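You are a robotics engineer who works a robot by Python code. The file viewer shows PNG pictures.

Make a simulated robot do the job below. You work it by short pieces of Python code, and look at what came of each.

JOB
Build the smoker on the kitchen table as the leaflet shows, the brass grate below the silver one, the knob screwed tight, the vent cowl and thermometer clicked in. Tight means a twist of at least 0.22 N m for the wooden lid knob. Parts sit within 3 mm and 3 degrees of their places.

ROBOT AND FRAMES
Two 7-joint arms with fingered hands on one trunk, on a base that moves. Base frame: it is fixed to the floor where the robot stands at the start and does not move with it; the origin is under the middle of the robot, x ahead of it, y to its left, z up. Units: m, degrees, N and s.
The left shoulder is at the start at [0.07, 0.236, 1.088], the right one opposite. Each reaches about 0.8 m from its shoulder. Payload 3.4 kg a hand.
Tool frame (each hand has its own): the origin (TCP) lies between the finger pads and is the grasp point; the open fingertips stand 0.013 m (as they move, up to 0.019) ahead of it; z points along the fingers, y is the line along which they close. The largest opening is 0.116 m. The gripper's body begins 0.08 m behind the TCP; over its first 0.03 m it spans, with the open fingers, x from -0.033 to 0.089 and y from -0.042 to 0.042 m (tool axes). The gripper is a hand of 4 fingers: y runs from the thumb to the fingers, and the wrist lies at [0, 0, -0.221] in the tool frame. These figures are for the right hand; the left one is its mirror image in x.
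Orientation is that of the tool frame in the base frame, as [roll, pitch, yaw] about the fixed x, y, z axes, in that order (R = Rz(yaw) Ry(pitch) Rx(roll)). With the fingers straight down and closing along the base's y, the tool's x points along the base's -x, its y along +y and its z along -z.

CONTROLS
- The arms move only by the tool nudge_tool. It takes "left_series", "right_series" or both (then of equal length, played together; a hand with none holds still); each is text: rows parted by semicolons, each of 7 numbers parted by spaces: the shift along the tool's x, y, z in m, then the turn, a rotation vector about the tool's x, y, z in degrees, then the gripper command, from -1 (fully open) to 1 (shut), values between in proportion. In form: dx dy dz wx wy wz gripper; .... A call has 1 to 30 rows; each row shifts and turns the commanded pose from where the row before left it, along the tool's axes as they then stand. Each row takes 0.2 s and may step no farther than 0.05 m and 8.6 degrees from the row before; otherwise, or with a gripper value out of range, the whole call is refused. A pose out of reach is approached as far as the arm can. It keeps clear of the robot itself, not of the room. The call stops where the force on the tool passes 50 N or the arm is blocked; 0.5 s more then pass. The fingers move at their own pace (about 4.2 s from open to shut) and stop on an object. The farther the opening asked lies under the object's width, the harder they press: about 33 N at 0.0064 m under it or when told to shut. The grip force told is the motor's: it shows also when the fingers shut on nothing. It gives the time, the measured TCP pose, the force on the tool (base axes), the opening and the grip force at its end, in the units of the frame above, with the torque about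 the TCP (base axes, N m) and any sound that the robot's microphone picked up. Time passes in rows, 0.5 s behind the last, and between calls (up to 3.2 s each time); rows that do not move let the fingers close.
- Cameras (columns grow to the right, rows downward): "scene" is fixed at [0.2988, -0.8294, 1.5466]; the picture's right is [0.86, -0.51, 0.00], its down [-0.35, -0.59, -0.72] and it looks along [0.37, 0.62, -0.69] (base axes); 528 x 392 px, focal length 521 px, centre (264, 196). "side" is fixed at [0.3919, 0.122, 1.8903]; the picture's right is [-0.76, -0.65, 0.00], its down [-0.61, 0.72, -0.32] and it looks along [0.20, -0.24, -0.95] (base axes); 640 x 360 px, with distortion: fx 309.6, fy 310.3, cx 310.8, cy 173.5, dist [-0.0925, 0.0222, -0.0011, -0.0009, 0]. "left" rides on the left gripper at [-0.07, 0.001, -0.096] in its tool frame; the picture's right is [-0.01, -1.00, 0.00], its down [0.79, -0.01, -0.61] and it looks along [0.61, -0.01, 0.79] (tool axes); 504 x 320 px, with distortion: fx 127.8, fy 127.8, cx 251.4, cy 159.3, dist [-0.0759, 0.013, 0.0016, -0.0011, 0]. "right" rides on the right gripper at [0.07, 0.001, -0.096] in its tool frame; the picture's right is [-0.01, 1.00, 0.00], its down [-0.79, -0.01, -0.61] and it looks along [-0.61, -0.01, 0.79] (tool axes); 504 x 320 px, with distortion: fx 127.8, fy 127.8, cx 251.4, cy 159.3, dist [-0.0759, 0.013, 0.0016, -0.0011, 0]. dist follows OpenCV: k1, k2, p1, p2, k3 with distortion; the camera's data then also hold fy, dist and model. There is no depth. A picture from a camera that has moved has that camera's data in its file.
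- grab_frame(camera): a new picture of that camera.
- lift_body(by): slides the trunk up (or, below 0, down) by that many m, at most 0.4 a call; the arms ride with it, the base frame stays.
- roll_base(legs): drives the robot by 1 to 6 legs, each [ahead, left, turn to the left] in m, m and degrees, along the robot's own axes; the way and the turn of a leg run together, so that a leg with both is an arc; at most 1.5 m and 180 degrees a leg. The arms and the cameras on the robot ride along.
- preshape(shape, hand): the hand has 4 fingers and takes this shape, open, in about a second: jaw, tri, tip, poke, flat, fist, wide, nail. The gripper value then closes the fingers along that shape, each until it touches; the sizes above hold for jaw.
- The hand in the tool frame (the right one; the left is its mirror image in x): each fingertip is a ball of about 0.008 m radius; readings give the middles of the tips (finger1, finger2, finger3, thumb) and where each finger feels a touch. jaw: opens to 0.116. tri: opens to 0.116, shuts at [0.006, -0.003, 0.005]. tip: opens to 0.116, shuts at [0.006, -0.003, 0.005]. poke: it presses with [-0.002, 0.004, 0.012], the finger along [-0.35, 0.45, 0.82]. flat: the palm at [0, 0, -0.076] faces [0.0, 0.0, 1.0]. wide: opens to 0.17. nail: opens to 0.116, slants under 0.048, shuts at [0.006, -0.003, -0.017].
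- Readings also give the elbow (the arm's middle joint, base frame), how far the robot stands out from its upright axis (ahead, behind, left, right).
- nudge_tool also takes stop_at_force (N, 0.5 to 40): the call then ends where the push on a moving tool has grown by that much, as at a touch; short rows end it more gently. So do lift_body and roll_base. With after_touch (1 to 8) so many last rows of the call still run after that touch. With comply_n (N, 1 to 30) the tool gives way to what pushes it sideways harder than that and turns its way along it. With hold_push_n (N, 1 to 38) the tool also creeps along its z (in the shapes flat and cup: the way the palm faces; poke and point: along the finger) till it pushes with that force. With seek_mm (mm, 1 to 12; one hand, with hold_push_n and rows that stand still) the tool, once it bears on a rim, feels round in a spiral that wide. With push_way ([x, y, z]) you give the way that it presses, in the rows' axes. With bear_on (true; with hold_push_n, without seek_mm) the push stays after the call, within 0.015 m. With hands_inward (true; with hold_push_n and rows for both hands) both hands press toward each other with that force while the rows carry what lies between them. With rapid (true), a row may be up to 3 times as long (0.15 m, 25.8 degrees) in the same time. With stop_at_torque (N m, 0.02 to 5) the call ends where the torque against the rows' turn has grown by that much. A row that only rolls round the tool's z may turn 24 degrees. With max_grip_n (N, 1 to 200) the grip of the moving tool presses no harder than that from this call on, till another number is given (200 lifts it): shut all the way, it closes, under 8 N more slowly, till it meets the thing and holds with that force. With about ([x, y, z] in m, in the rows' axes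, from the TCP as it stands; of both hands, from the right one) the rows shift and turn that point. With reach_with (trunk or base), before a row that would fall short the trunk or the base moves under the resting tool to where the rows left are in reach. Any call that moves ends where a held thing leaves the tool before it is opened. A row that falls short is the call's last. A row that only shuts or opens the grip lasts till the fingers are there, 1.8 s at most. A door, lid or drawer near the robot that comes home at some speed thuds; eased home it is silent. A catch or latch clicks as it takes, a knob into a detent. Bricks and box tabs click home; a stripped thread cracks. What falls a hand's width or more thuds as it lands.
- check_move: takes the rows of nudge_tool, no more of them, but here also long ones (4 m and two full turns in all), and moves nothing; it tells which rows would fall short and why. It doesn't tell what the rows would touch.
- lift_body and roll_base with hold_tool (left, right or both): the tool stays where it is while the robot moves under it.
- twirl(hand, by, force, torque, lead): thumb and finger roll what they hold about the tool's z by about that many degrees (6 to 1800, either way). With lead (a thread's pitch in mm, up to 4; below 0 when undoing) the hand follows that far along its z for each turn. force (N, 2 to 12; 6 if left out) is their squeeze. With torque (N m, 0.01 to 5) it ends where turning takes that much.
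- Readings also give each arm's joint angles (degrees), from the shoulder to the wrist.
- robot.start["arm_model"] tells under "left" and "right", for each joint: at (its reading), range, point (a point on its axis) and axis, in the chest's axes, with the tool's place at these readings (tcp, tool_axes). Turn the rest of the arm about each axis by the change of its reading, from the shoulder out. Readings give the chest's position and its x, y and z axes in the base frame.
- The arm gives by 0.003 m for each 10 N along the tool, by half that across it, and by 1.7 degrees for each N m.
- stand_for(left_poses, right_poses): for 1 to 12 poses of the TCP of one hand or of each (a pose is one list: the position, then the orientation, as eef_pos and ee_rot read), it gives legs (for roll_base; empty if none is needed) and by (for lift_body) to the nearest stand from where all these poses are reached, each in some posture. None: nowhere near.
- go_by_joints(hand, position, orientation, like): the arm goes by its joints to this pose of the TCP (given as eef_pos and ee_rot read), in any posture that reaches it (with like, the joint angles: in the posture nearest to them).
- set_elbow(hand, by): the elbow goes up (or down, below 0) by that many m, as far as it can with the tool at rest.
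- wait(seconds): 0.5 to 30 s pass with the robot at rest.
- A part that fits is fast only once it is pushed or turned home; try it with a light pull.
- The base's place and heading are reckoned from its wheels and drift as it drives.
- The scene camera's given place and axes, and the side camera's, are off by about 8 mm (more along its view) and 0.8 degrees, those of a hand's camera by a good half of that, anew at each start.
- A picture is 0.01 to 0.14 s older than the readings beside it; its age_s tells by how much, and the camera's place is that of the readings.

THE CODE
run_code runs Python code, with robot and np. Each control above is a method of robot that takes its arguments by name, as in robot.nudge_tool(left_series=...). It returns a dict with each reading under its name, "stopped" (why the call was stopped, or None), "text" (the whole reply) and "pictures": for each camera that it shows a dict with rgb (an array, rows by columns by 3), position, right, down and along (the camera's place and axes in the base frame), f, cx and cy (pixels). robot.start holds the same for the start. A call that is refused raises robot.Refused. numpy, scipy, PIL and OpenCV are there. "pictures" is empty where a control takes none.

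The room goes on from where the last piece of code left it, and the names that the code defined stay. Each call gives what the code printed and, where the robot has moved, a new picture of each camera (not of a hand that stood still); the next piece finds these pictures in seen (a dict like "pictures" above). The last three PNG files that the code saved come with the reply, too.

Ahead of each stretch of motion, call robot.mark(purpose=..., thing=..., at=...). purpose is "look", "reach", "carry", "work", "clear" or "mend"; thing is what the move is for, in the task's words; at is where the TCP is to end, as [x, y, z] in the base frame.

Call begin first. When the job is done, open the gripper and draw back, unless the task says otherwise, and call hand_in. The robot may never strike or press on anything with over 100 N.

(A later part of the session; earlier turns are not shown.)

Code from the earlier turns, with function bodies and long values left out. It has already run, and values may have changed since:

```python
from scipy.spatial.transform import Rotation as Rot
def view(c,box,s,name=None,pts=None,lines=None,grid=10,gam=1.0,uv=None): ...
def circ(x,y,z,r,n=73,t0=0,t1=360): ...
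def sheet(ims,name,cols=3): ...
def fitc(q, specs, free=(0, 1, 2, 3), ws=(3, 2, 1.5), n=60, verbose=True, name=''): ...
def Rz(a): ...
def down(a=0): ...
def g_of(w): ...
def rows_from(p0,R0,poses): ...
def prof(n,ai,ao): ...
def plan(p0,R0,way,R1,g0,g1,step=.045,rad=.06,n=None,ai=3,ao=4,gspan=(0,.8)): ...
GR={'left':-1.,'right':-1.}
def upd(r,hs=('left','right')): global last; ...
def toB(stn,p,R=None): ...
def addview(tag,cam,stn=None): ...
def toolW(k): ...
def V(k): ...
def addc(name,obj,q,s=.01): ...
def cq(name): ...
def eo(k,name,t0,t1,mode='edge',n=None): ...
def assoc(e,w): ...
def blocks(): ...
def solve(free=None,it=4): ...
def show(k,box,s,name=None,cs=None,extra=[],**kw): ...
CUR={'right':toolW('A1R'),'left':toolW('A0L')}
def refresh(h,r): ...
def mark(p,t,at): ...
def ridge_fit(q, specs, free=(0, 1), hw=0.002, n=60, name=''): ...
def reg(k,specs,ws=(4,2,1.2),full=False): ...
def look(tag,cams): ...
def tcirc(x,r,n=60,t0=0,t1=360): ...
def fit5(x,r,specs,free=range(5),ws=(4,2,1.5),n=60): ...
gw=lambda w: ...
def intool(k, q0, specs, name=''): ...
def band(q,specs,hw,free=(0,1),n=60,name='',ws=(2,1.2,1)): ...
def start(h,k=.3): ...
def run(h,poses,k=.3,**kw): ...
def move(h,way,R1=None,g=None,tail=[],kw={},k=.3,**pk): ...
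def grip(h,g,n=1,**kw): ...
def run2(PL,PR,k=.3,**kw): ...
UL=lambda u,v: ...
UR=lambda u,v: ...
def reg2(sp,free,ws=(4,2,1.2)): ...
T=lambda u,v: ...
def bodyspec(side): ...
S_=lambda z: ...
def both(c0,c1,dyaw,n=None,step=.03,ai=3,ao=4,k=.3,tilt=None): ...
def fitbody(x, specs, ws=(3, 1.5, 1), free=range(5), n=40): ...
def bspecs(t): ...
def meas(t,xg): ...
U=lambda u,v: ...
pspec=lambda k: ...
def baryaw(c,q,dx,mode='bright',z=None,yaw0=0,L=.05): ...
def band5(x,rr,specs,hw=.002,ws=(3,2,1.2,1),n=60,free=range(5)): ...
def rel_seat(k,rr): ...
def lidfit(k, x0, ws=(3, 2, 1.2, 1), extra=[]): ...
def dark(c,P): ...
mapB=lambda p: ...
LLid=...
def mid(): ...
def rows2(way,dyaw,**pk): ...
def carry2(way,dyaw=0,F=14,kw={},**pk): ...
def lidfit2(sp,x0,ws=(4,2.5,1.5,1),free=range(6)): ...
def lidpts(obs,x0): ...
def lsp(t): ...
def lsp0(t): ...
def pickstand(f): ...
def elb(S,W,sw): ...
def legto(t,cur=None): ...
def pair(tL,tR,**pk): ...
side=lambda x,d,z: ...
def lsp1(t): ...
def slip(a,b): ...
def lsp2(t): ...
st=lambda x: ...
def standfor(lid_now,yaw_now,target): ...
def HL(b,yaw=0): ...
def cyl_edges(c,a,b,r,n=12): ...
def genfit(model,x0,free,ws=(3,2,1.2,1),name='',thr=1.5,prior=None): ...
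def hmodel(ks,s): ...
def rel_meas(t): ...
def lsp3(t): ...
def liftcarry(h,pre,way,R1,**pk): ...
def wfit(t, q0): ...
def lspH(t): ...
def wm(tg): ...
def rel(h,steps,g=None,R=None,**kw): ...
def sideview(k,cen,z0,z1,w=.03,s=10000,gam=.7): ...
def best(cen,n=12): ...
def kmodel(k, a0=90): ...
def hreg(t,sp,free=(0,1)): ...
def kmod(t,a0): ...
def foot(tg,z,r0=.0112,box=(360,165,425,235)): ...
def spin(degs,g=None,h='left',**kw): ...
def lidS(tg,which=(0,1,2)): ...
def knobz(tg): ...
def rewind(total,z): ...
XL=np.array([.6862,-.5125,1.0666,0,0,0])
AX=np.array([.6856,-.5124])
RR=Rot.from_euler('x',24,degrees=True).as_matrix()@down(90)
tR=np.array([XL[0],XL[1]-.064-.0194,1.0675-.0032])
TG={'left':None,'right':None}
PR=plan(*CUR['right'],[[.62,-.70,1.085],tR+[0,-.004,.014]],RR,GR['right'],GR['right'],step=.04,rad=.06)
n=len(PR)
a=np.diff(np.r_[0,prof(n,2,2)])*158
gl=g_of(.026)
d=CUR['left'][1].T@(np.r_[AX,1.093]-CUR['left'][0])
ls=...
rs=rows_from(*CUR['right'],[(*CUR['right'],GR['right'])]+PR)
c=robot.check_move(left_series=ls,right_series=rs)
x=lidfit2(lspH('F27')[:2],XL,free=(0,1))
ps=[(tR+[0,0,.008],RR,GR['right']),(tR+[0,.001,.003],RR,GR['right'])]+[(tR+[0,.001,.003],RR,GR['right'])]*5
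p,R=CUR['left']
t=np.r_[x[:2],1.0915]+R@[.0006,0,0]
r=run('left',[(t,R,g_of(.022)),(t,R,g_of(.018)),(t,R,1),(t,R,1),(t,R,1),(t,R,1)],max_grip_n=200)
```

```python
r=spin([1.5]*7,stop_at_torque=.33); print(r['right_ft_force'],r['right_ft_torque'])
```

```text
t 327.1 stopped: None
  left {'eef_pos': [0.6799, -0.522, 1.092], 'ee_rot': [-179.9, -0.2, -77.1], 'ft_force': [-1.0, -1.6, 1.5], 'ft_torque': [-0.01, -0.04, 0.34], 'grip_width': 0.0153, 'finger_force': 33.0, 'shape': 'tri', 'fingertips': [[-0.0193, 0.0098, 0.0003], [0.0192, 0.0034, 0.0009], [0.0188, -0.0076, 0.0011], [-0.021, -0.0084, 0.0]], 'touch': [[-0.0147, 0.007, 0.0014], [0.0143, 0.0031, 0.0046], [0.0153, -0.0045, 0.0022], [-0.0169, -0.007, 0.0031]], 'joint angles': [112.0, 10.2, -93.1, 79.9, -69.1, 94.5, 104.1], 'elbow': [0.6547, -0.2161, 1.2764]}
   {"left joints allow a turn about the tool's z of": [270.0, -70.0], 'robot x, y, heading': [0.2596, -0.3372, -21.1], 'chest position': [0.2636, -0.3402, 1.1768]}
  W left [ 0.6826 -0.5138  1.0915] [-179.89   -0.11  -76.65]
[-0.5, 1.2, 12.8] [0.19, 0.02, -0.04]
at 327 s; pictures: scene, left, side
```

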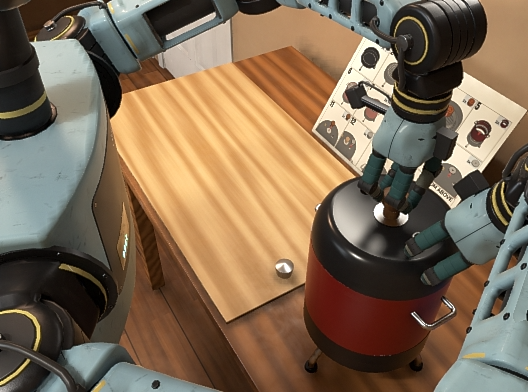

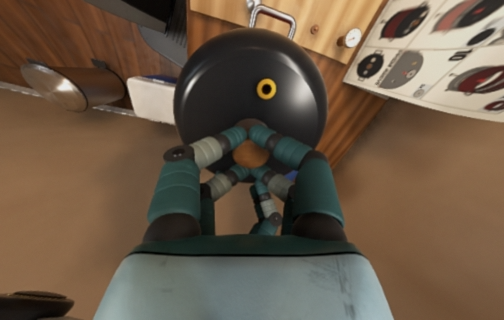

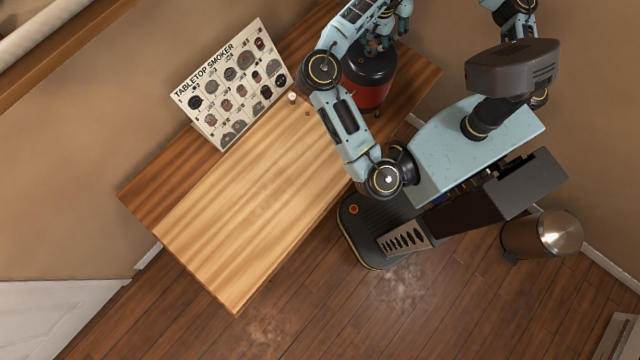

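```python
mark('clear','wooden knob',CUR['left'][0]+[0,0,.04])
r=spin([0],g=g_of(.028))
refresh('right',r); TG={'left':None,'right':None}
C0=cq('cowl')
mark('reach','vent cowl',[C0[0],C0[1],.782])
PL=plan(*CUR['left'],[[.683,-.512,1.15],[.655,-.305,1.12],[.648,-.305,.90],[C0[0],C0[1]+.004,.815]],down(90),GR['left'],g_of(.036),rad=.06)
PR=plan(*CUR['right'],[CUR['right'][0]+[0,-.015,.03],[.64,-.72,1.08],[.59,-.77,.98]],down(90),GR['right'],GR['right'],rad=.04,n=len(PL)-5,ai=2)
PR+=[PR[-1]]*5
r=run2(PL,PR)
look('F29',['scene','side','left'])
XL=lidfit2(lsp3('F29')[:5],XL,free=(0,1,2,5))
sheet([sideview(k,C0,.735,.81,s=8000) for k in('A8R','A9R','E4R')]+[view(V('F29L'),(210,100,290,190),6,gam=.8,lines=[circ(*C0)]),view(V('F29S'),(345,165,440,265),5,gam=.7,grid=0),view(V('F29D'),(290,50,385,165),5,gam=.7,grid=0)],'a.png',3)
```

```text
t 329.3 stopped: None
  left {'eef_pos': [0.6809, -0.5212, 1.0905], 'ee_rot': [-179.9, -0.2, -77.6], 'ft_force': [0.6, 0.5, -0.3], 'mean force': [-0.15, -0.45, -0.42], 'ft_torque': [0.04, 0.0, 0.0], 'grip_width': 0.0275, 'finger_force': 0.0, 'shape': 'tri', 'fingertips': [[-0.0188, 0.0219, 0.0051], [0.0192, 0.0217, 0.0052], [0.0192, -0.0226, 0.0055], [-0.0191, -0.0218, 0.0048]], 'joint angles': [111.9, 10.3, -93.0, 79.9, -69.2, 94.5, 103.4], 'elbow': [0.6573, -0.2156, 1.2801]}
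   {"left joints allow a turn about the tool's z of": [270.0, -70.0], 'robot x, y, heading': [0.2596, -0.3372, -21.1], 'chest position': [0.2633, -0.3398, 1.1768]}
  W left [ 0.6834 -0.5131  1.0903] [-179.87   -0.14  -77.15]
  W right [ 0.6872 -0.5954  1.0649] [-180.     24.49  -89.98]
t 332.7 stopped: None
  left {'eef_pos': [0.6469, -0.3372, 0.8177], 'ee_rot': [-179.9, 0.0, -90.3], 'ft_force': [0.2, 0.2, 0.2], 'ft_torque': [-0.02, -0.02, 0.04], 'grip_width': 0.0347, 'finger_force': 0.0, 'shape': 'tri', 'fingertips': [[-0.0195, 0.0252, 0.0048], [0.0198, 0.026, 0.0056], [0.0195, -0.0256, 0.005], [-0.0192, -0.0259, 0.0048]], 'joint angles': [85.7, 45.7, -112.7, 121.7, -107.1, 70.1, 100.4], 'elbow': [0.67, -0.0545, 1.1552]}
  right {'eef_pos': [0.5831, -0.7753, 0.9753], 'ee_rot': [-179.9, -0.3, -90.7], 'ft_force': [0.6, 0.4, -0.4], 'ft_torque': [0.0, 0.01, -0.01], 'grip_width': 0.0392, 'finger_force': 0.1, 'shape': 'wide', 'fingertips': [[0.0186, 0.0282, 0.0055], [-0.0196, 0.0283, 0.0044], [-0.0187, -0.0296, 0.005], [0.0187, -0.0278, 0.0051]], 'joint angles': [99.6, 64.9, -97.6, 107.3, -86.3, 89.7, 21.6], 'elbow': [0.2877, -0.8534, 1.1934]}
   {"left joints allow a turn about the tool's z of": [270.0, -70.0], "right joints allow a turn about the tool's z of": [150.0, -190.0], 'robot x, y, heading': [0.2596, -0.3372, -21.1], 'chest position': [0.2635, -0.3424, 1.1772]}
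  W left [ 0.6473 -0.3297  0.8173] [-179.88    0.11  -89.92]
  err mm [-0.3 -1.7  2.3]
  W right [ 0.5881 -0.7678  0.9754] [-179.94   -0.34  -90.21]
  err mm [-1.9  2.2 -4.6]
lid [ 0.6866 -0.511   1.065 ] [ 0.    0.   -0.99] [(29, -0.08, 0.2), (30, 0.09, 0.1), (30, 0.09, 0.1), (30, -0.08, 0.15), (30, 0.11, 0.11)]
at 333 s; pictures: scene, right, left, side, a.png
```

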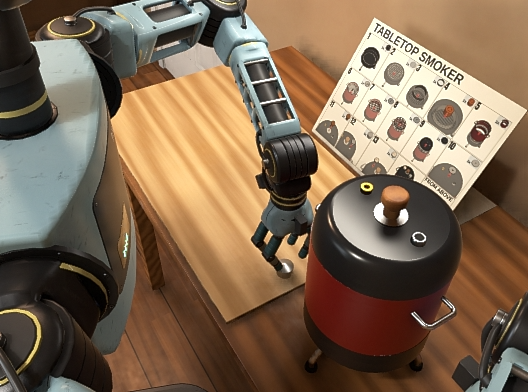

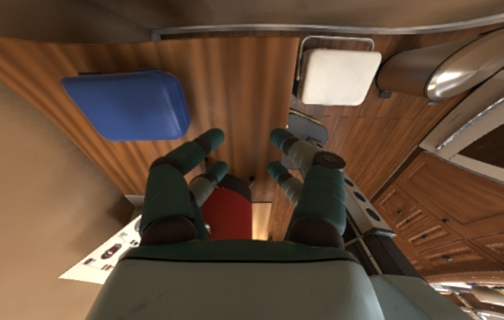

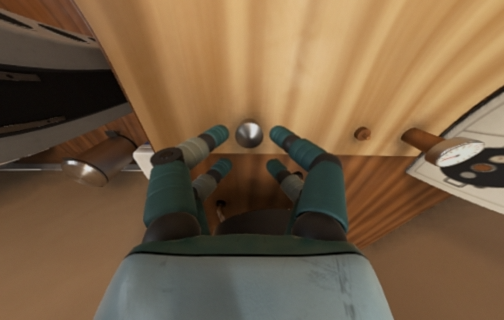

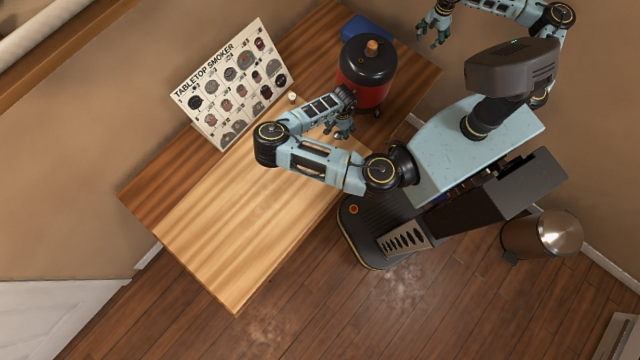

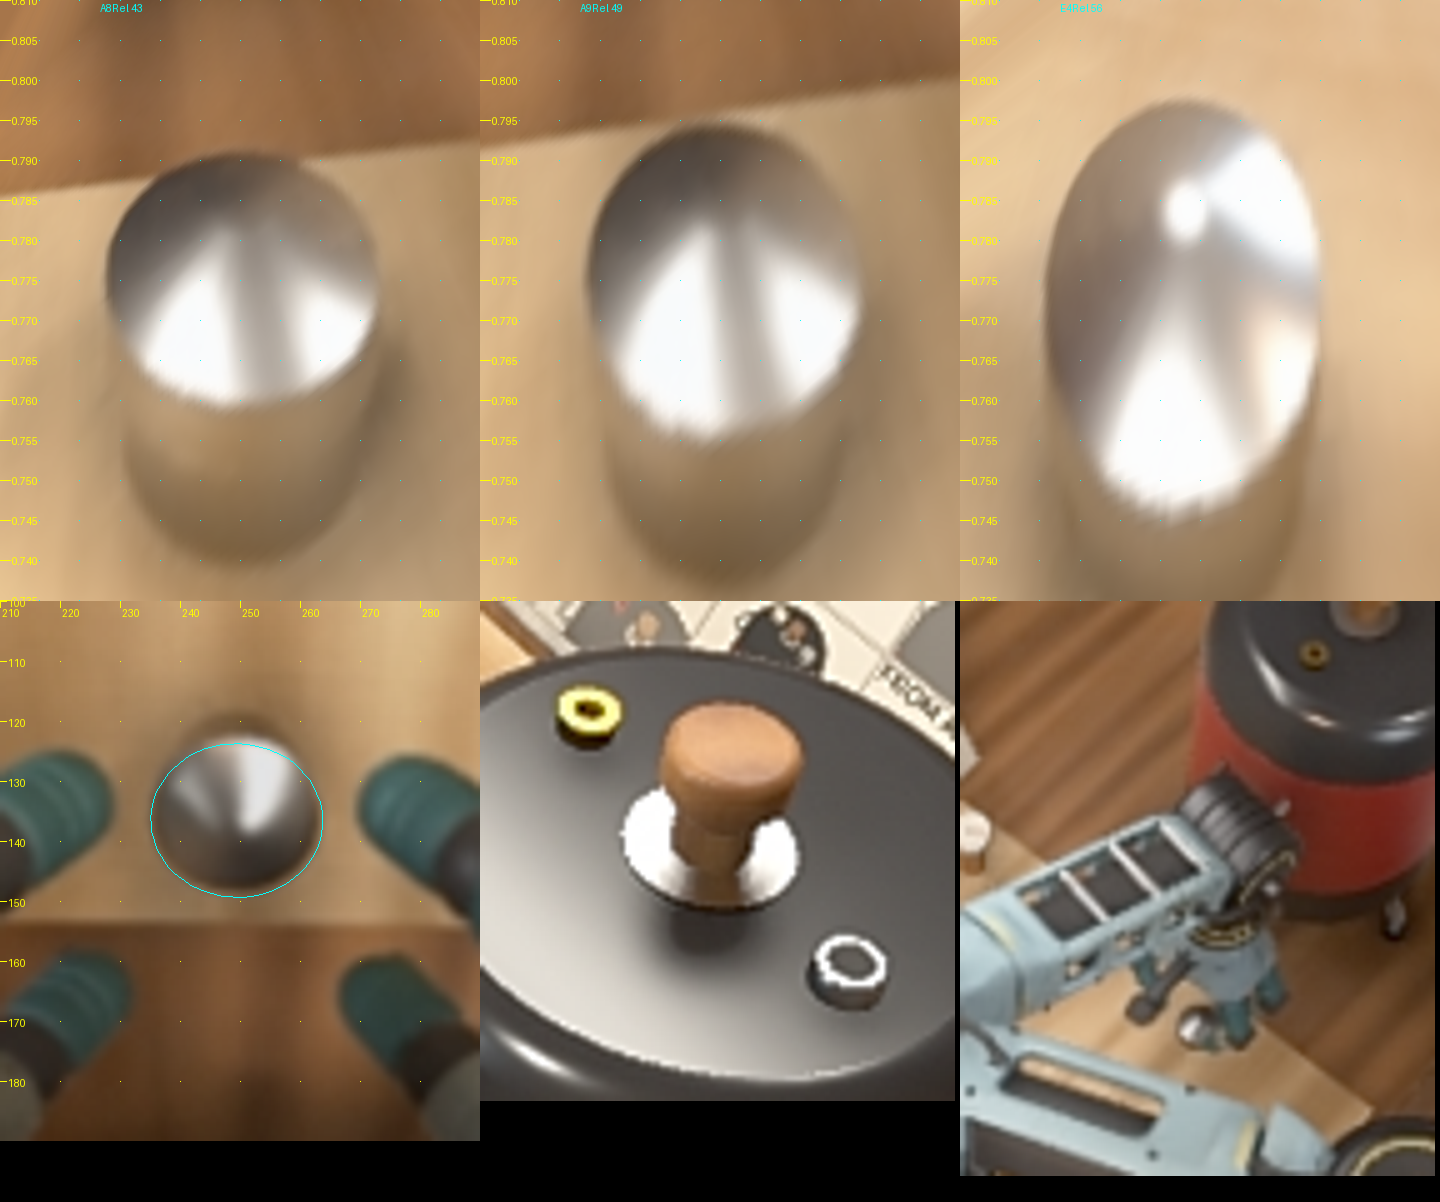

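```python
XL=lidfit2(lsp3('F29'),np.r_[XL[:2],1.0666,0,0,XL[5]],free=(0,1,5))
q=fitc([C0[0],C0[1],.777,.017],[(V('F29L'),0,360,'edge')],free=(0,1),name='cowl')
r=move('left',[[q[0],q[1]-.0006,.797],[q[0],q[1]-.0006,.7825]],down(90),step=.014,rad=.01,g=g_of(.026),gspan=(.3,1))
look('F30',['scene','left'])
q=fitc(q,[(V('F30L'),0,360,'edge')],free=(0,1),name='cowl'); q3=fitc(q,[(V('F30L'),0,360,'edge')],free=(0,1,2),name='cowl z'); p,R=toolW('F30L'); print(R.T@(q[:3]-p))
sheet([view(V('F30L'),(205,110,295,190),7,gam=.8,lines=[circ(*q),circ(q[0],q[1],.7585,.0145,30,20,160)]),view(V('F30S'),(250,235,320,305),8,gam=.8,lines=[circ(*q)])],'a.png',2)
```

```text
lid [ 0.6853 -0.512   1.0666] [ 0.    0.   -1.01] [(28, -0.32, 0.42), (30, 0.09, 0.11), (30, 0.09, 0.11), (30, -0.11, 0.18), (30, 0.11, 0.11), (30, 0.01, 0.19), (30, 0.21, 0.21)]
cowl [ 0.6474 -0.3317  0.777   0.017 ] n 55 mad 0.09
t 333.9 stopped: None
  left {'eef_pos': [0.6475, -0.3418, 0.7842], 'ee_rot': [-179.9, 0.0, -90.3], 'ft_force': [0.7, 0.1, -0.8], 'ft_torque': [0.02, 0.04, -0.02], 'grip_width': 0.0262, 'finger_force': 0.0, 'shape': 'tri', 'fingertips': [[-0.0195, 0.0212, 0.0043], [0.0192, 0.0198, 0.0041], [0.0193, -0.0208, 0.0035], [-0.0195, -0.0205, 0.0042]], 'joint angles': [81.5, 43.0, -114.1, 117.2, -110.9, 66.9, 100.7], 'elbow': [0.6713, -0.0645, 1.1342]}
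   {"left joints allow a turn about the tool's z of": [280.0, -80.0], 'robot x, y, heading': [0.2596, -0.3372, -21.1], 'chest position': [0.2635, -0.3424, 1.1772]}
  W left [ 0.6484 -0.334   0.7832] [-179.89    0.08  -89.82]
  err mm [ 1.  -1.7  0.7]
cowl [ 0.6485 -0.3337  0.777   0.017 ] n 52 mad 0.15
cowl z [ 0.6484 -0.3333  0.7776  0.017 ] n 52 mad 0.11
[-0.0003 -0.0001  0.0062]
at 334 s; pictures: scene, left, side, a.png
```

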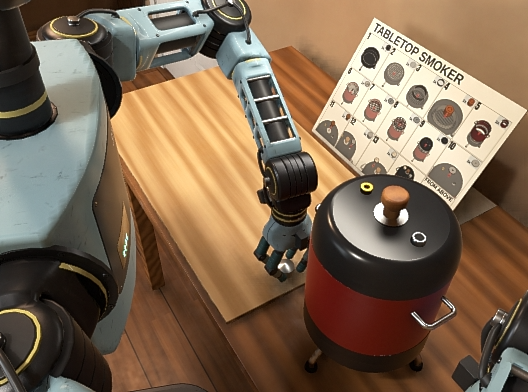

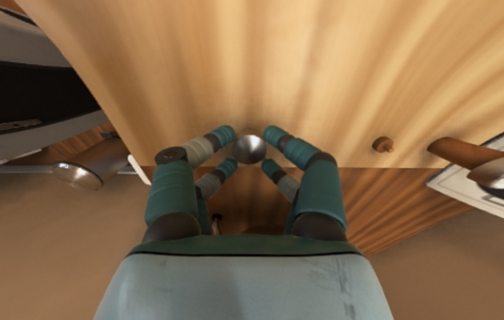

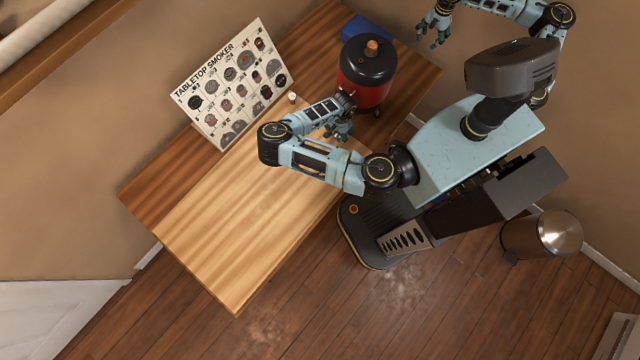

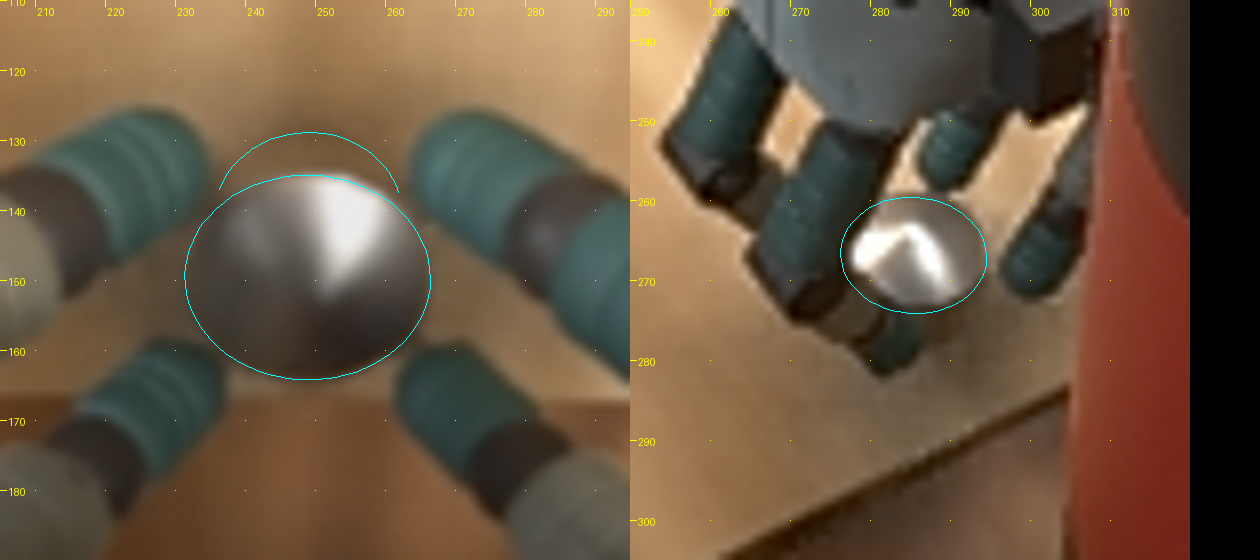

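```python
p,R=CUR['left']; TG['left']=None; t=p+[0,-.0003,-.0027]
r=run('left',[(t,R,g_of(.022)),(t,R,g_of(.016)),(t,R,1),(t,R,1)],max_grip_n=9)
look('F31',['scene','left'])
arcs=lambda k:[(V(k),a,b,'edge') for a,b in((80,100),(165,205),(250,290),(335,375))]
q=fitc(q,arcs('F31L'),free=(0,1,2),name='cowl'); p,R=toolW('F31L'); print(R.T@(q[:3]-p))
sheet([view(V('F31L'),(205,110,295,190),7,gam=.8,lines=[circ(*q),circ(q[0],q[1],q[2]-.0185,.0145,30,20,160)]),view(V('F31S'),(250,235,320,305),8,gam=.8,lines=[circ(*q)])],'a.png',2)
```

```text
t 335.4 stopped: None
  left {'eef_pos': [0.6467, -0.3411, 0.7795], 'ee_rot': [-179.8, 0.0, -90.3], 'ft_force': [0.5, 0.5, 0.1], 'mean force': [-0.02, -0.1, 0.22], 'ft_torque': [0.0, 0.0, 0.02], 'grip_width': 0.0165, 'finger_force': 9.1, 'shape': 'tri', 'fingertips': [[-0.0193, 0.0104, 0.003], [0.0192, 0.0106, 0.0033], [0.0181, -0.012, 0.003], [-0.0191, -0.0121, 0.0032]], 'touch': [[-0.0141, 0.0089, 0.0031], [0.0142, 0.008, 0.0029], [0.0139, -0.0091, 0.0031], [-0.0148, -0.01, 0.0026]], 'joint angles': [81.1, 43.0, -114.3, 117.0, -111.3, 66.6, 100.7], 'elbow': [0.6719, -0.0648, 1.1342]}
   {"left joints allow a turn about the tool's z of": [280.0, -80.0], 'robot x, y, heading': [0.2596, -0.3372, -21.1], 'chest position': [0.2635, -0.3424, 1.1772]}
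  W left [ 0.6484 -0.3336  0.7799] [-179.83    0.05  -89.86]
  err mm [ 0.   0.7 -0.6]
cowl [ 0.6493 -0.3332  0.7785  0.017 ] n 223 mad 0.09
[-0.0004 -0.0009  0.0014]
at 335 s; pictures: scene, left, side, a.png
```

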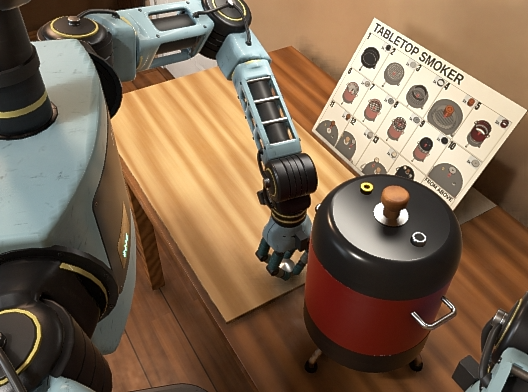

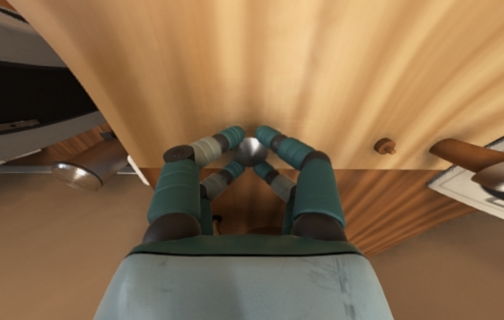

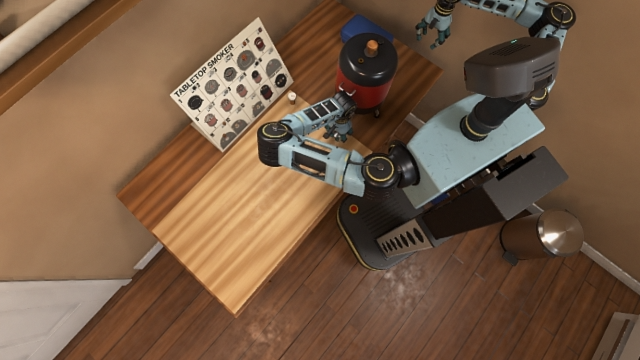

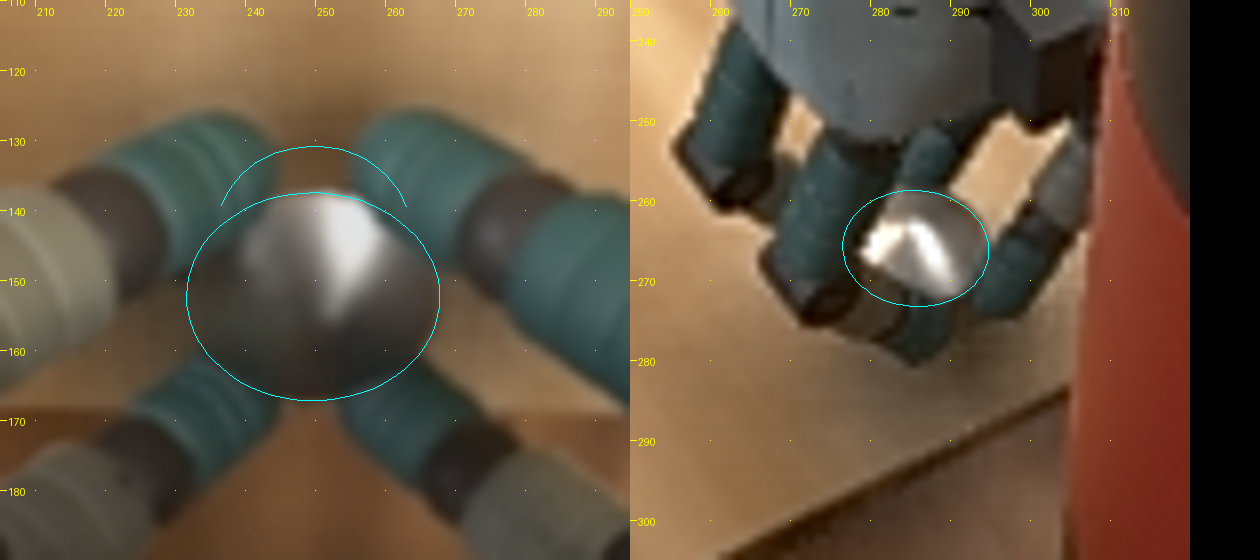

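```python
VS=XL[:3]+Rz(np.degrees(XL[5]))@[0,-.052,0]; BS=XL[:3]+Rz(np.degrees(XL[5]))@[0,.052,0]; print(VS,BS)
p,R=CUR['left']; TG['left']=None
ps=[(p+[0,0,d],R,GR['left']) for d in(.004,.014)]
ps+=plan(ps[-1][0],R,[[.648,-.308,.87],[.655,-.31,1.15],[VS[0],VS[1]-.004,1.16],[VS[0],VS[1]-.003,1.103]],down(90),GR['left'],GR['left'],step=.042,rad=.06,ai=2,ao=6)
print(len(ps),robot.check_move(left_series=rows_from(p,R,ps))['text'][:200]); print(np.array([a[0] for a in ps[-8:]]))
mark('carry','vent cowl',[VS[0],VS[1],1.08])
r=run('left',ps)
look('F32',['scene','side','left'])
p,R=toolW('F32L'); q=fitc([*(p+R@[-.0004,-.0009,.0014]),.017],arcs('F32L'),free=(0,1,2),name='cowl'); print(R.T@(q[:3]-p))
x=lidfit2(lspH('F32')[:2],XL,free=(0,1)); print('hand: vent-cowl',x[:2]-XL[:2]+VS[:2]-q[:2])
sheet([view(V('F32L'),(205,30,295,190),4.5,gam=.6,lines=[circ(*q),circ(q[0],q[1],q[2]-.0185,.0145,30,20,160)]+LLid(x)[:2]),view(V('F32S'),(385,185,465,265),9,gam=.7,lines=[circ(*q),circ(q[0],q[1],q[2]-.0185,.0145,30,130,310)]+LLid(XL)[:2])],'a.png',2)
```

```text
[ 0.6844 -0.564   1.0666] [ 0.6863 -0.46    1.0666]
21 every row is in reach
left fingertips at the last pose, as now bent (base frame): [[0.67, -0.554, 1.101], [0.669, -0.592, 1.101], [0.692, -0.592, 1.101], [0.694, -0.554, 1.101]]
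[[ 0.6687 -0.4303  1.1547]
 [ 0.6734 -0.471   1.1562]
 [ 0.6778 -0.5097  1.1577]
 [ 0.6813 -0.5409  1.1527]
 [ 0.6835 -0.5597  1.1366]
 [ 0.6842 -0.5658  1.1193]
 [ 0.6844 -0.5669  1.1078]
 [ 0.6844 -0.567   1.103 ]]
t 341.1 stopped: None
  left {'eef_pos': [0.6817, -0.5711, 1.1049], 'ee_rot': [180.0, -0.2, -90.4], 'ft_force': [0.1, 0.2, 0.2], 'ft_torque': [-0.03, 0.0, 0.0], 'grip_width': 0.0164, 'finger_force': 9.0, 'shape': 'tri', 'fingertips': [[-0.0192, 0.0118, 0.0029], [0.0192, 0.0106, 0.0033], [0.0181, -0.012, 0.003], [-0.0191, -0.0121, 0.0032]], 'touch': [[-0.0142, 0.0095, 0.0031], [0.0137, 0.0081, 0.0024], [0.0137, -0.0087, 0.0032], [-0.0145, -0.0087, 0.0029]], 'joint angles': [111.9, -1.6, -92.3, 63.1, -69.3, 96.9, 86.3], 'elbow': [0.6353, -0.2682, 1.2786]}
   {"left joints allow a turn about the tool's z of": [260.0, -90.0], 'robot x, y, heading': [0.2596, -0.3372, -21.1], 'chest position': [0.2636, -0.3427, 1.1785]}
  W left [ 0.6845 -0.5628  1.1048] [-179.99   -0.12  -89.96]
  err mm [0.1 4.2 1.8]
cowl [ 0.685  -0.5626  1.1032  0.017 ] n 237 mad 0.1
[-0.0002 -0.0005  0.0016]
lid [ 0.6843 -0.5116  1.0666] [ 0.    0.   -1.01] [(22, -0.1, 0.21), (23, 0.55, 0.55)]
hand: vent-cowl [-0.0016 -0.001 ]
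at 341 s; pictures: scene, left, side, a.png
```

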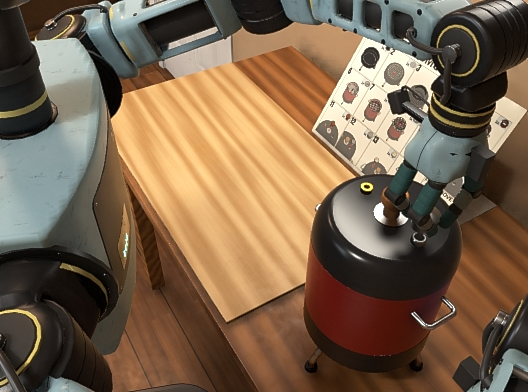

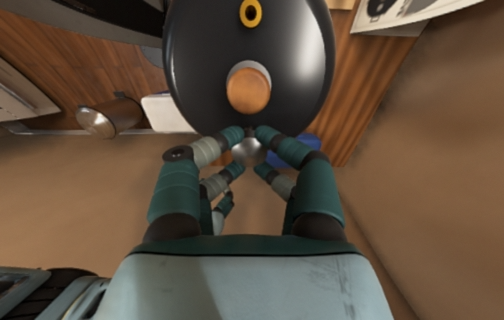

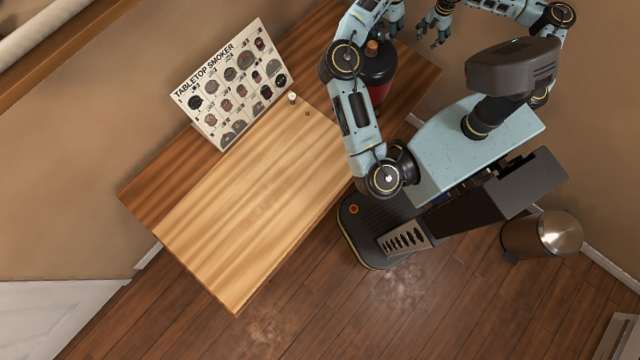

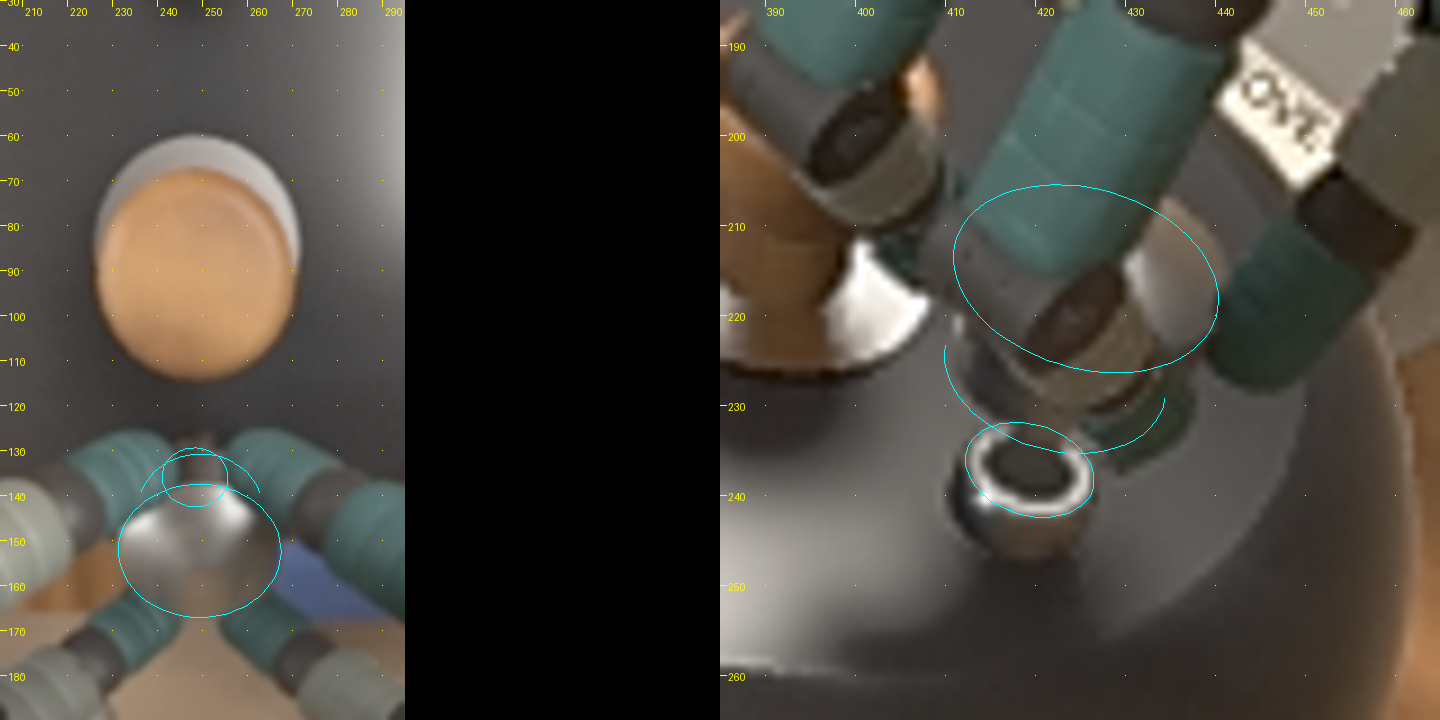

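```python
r=rel('left',[(-.0006,-.001,-.003),(-.0012,-.0018,-.008),(-.0012,-.0018,-.012),(-.0012,-.0018,-.014)])
def cm(tg):
    look(tg,['scene','left'])
    p,R=toolW(tg+'L'); q=fitc([*(p+R@[-.0004,-.0007,.0014]),.017],arcs(tg+'L'),free=(0,1,2),name='cowl'); print(R.T@(q[:3]-p))
    w=fitc([*XL[:2],1.0615,.0221],[(V(tg+'L'),20,160,'edge')],free=(0,1),name='washer'); k=fitc([*XL[:2],1.0945,.0163],[(V(tg+'L'),0,360,'edge')],free=(0,1,3),name='knob')
    print('hand: vent-cowl',k[:2]-XL[:2]+VS[:2]-q[:2])
    sheet([view(V(tg+'L'),(205,30,295,190),4.5,gam=.6,lines=[circ(*q),circ(*k),circ(q[0],q[1],q[2]-.0185,.0145,30,20,160)]),view(V(tg+'S'),(380,190,460,270),9,gam=.7,lines=[circ(*q),circ(q[0],q[1],q[2]-.0185,.0145,30,130,310),circ(*VS,.0086)])],'a.png',2); return q
q=cm('F33')
```

```text
t 342.6 stopped: None
  left {'eef_pos': [0.6804, -0.5734, 1.0898], 'ee_rot': [180.0, -0.2, -90.4], 'ft_force': [-0.8, 0.6, -0.8], 'ft_torque': [0.02, -0.05, 0.01], 'grip_width': 0.0165, 'finger_force': 8.9, 'shape': 'tri', 'fingertips': [[-0.0192, 0.0118, 0.0029], [0.0192, 0.0106, 0.0033], [0.0181, -0.012, 0.003], [-0.0191, -0.0121, 0.0032]], 'touch': [[-0.0146, 0.0087, 0.0036], [0.0139, 0.0085, 0.0039], [0.0141, -0.0092, 0.0039], [-0.0147, -0.0092, 0.0036]], 'joint angles': [110.6, -1.5, -93.0, 64.3, -70.0, 95.3, 87.0], 'elbow': [0.6384, -0.27, 1.2703]}
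   {"left joints allow a turn about the tool's z of": [260.0, -90.0], 'robot x, y, heading': [0.2596, -0.3372, -21.1], 'chest position': [0.2636, -0.3427, 1.1785]}
  W left [ 0.683  -0.5655  1.09  ] [-179.95   -0.14  -90.01]
  err mm [-0.3 -0.9 -0.8]
cowl [ 0.6836 -0.565   1.0888  0.017 ] n 228 mad 0.1
[-0.0006 -0.0006  0.0011]
washer [ 0.6838 -0.5122  1.0615  0.0221] n 60 mad 0.09
knob [ 0.6841 -0.5116  1.0945  0.0165] n 58 mad 0.11
hand: vent-cowl [-0.0004  0.0014]
at 343 s; pictures: scene, left, side, a.png
```

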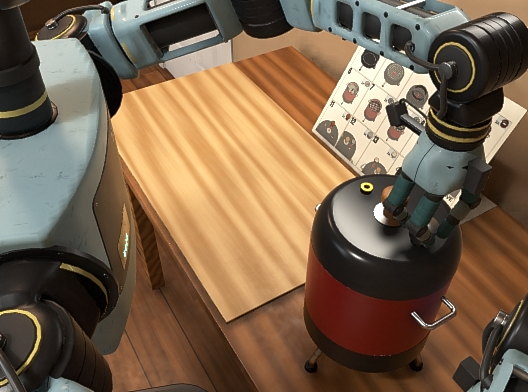

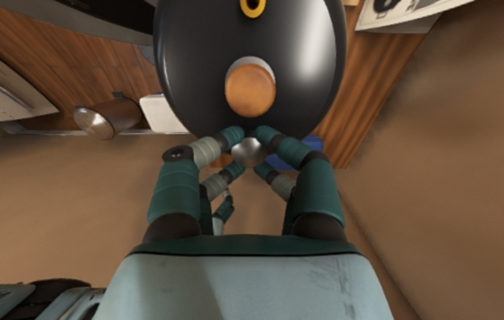

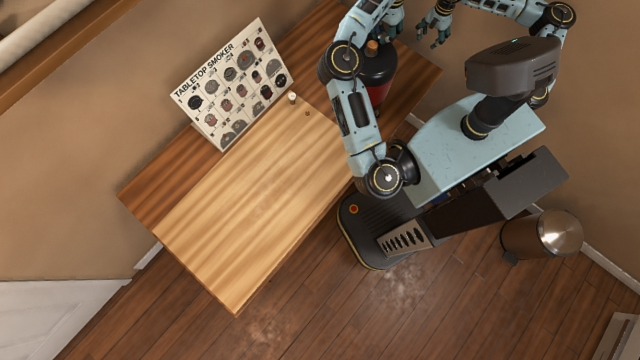

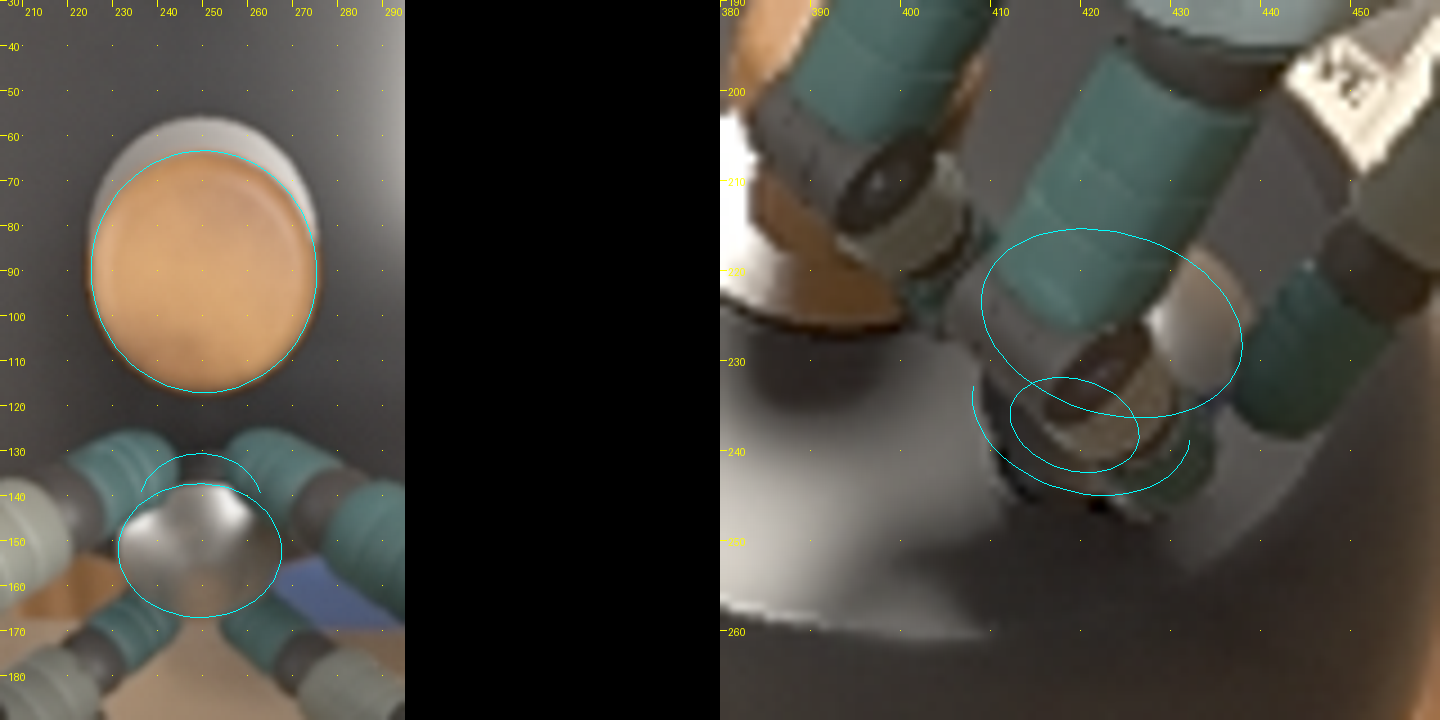

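```python
mark('work','vent cowl',[VS[0],VS[1],1.079])
r=rel('left',[(-.0004,.0009,0)]*8,hold_push_n=7,max_grip_n=15)
print({k:v for k,v in r.items() if 'hear' in k})
q=cm('F34')
```

```text
t 344.8 stopped: None
  left {'eef_pos': [0.6797, -0.573, 1.0787], 'ee_rot': [180.0, -0.2, -90.4], 'ft_force': [-0.5, 1.7, 4.4], 'mean force': [0.16, 0.99, 1.88], 'ft_torque': [0.02, 0.01, -0.02], 'grip_width': 0.0165, 'finger_force': 14.7, 'shape': 'tri', 'fingertips': [[-0.0191, 0.0105, 0.0016], [0.0192, 0.0106, 0.0033], [0.0187, -0.0111, 0.0023], [-0.0191, -0.0119, 0.0037]], 'touch': [[-0.0155, 0.0079, 0.002], [0.0144, 0.008, 0.003], [0.0149, -0.0077, 0.0025], [-0.015, -0.0095, 0.003]], 'joint angles': [109.5, -1.0, -93.7, 65.7, -70.6, 94.0, 87.6], 'elbow': [0.6371, -0.2679, 1.2667]}
   {"left joints allow a turn about the tool's z of": [260.0, -90.0], 'robot x, y, heading': [0.2596, -0.3372, -21.1], 'chest position': [0.2631, -0.3417, 1.1791], 'heard': 'snap'}
  W left [ 0.6824 -0.5651  1.0782] [179.99  -0.09 -89.98]
  err mm [ -0.2  -0.5 -11.8]
{'heard': 'snap'}
cowl [ 0.6829 -0.5645  1.0776  0.017 ] n 233 mad 0.11
[-0.0006 -0.0005  0.0006]
washer [ 0.6837 -0.5129  1.0615  0.0221] n 60 mad 0.01
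knob [ 0.6841 -0.5125  1.0945  0.0166] n 58 mad 0.1
hand: vent-cowl [0.0003 0.0001]
at 345 s; pictures: scene, left, side, a.png
```

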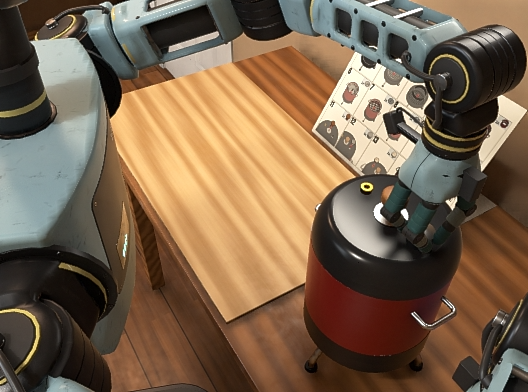

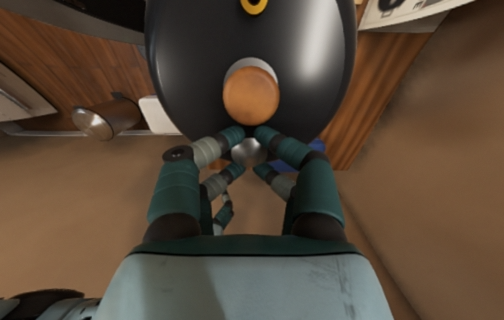

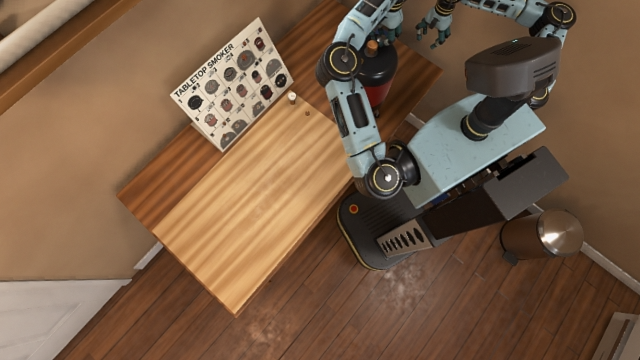

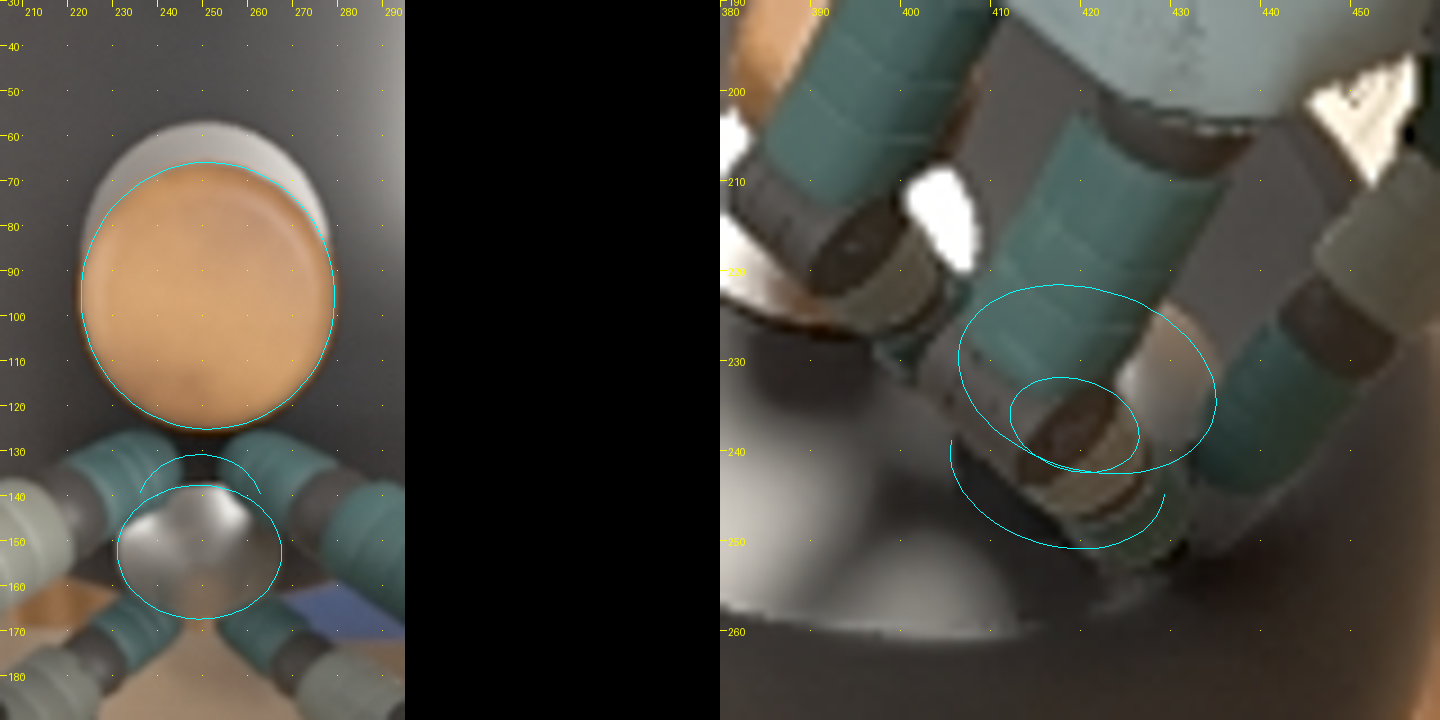

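```python
r=rel('left',[(0,0,.001),(0,0,.002),(0,0,.003),(0,0,.003),(0,0,.003),(0,0,.003)])
```

```text
t 346.7 stopped: None
  left {'eef_pos': [0.68, -0.5732, 1.0789], 'ee_rot': [180.0, -0.2, -90.4], 'ft_force': [-0.8, 0.1, -3.2], 'mean force': [-0.55, 0.4, -3.19], 'ft_torque': [0.0, -0.01, 0.04], 'grip_width': 0.0164, 'finger_force': 14.0, 'shape': 'tri', 'fingertips': [[-0.0191, 0.0105, 0.0016], [0.0192, 0.0106, 0.0033], [0.0182, -0.012, 0.0024], [-0.0191, -0.0119, 0.0037]], 'touch': [[-0.0146, 0.0077, 0.002], [0.0144, 0.0084, 0.0032], [0.0151, -0.0098, 0.0018], [-0.0154, -0.0081, 0.0027]], 'joint angles': [109.6, -0.9, -93.7, 65.9, -70.6, 94.1, 87.6], 'elbow': [0.6395, -0.2655, 1.2709]}
   {"left joints allow a turn about the tool's z of": [260.0, -90.0], 'robot x, y, heading': [0.2596, -0.3372, -21.1], 'chest position': [0.264, -0.3423, 1.1788]}
  W left [ 0.6828 -0.5647  1.079 ] [-179.99   -0.12  -89.95]
  err mm [ 0.4  0.4 -2.2]
at 347 s; pictures: scene, side
```

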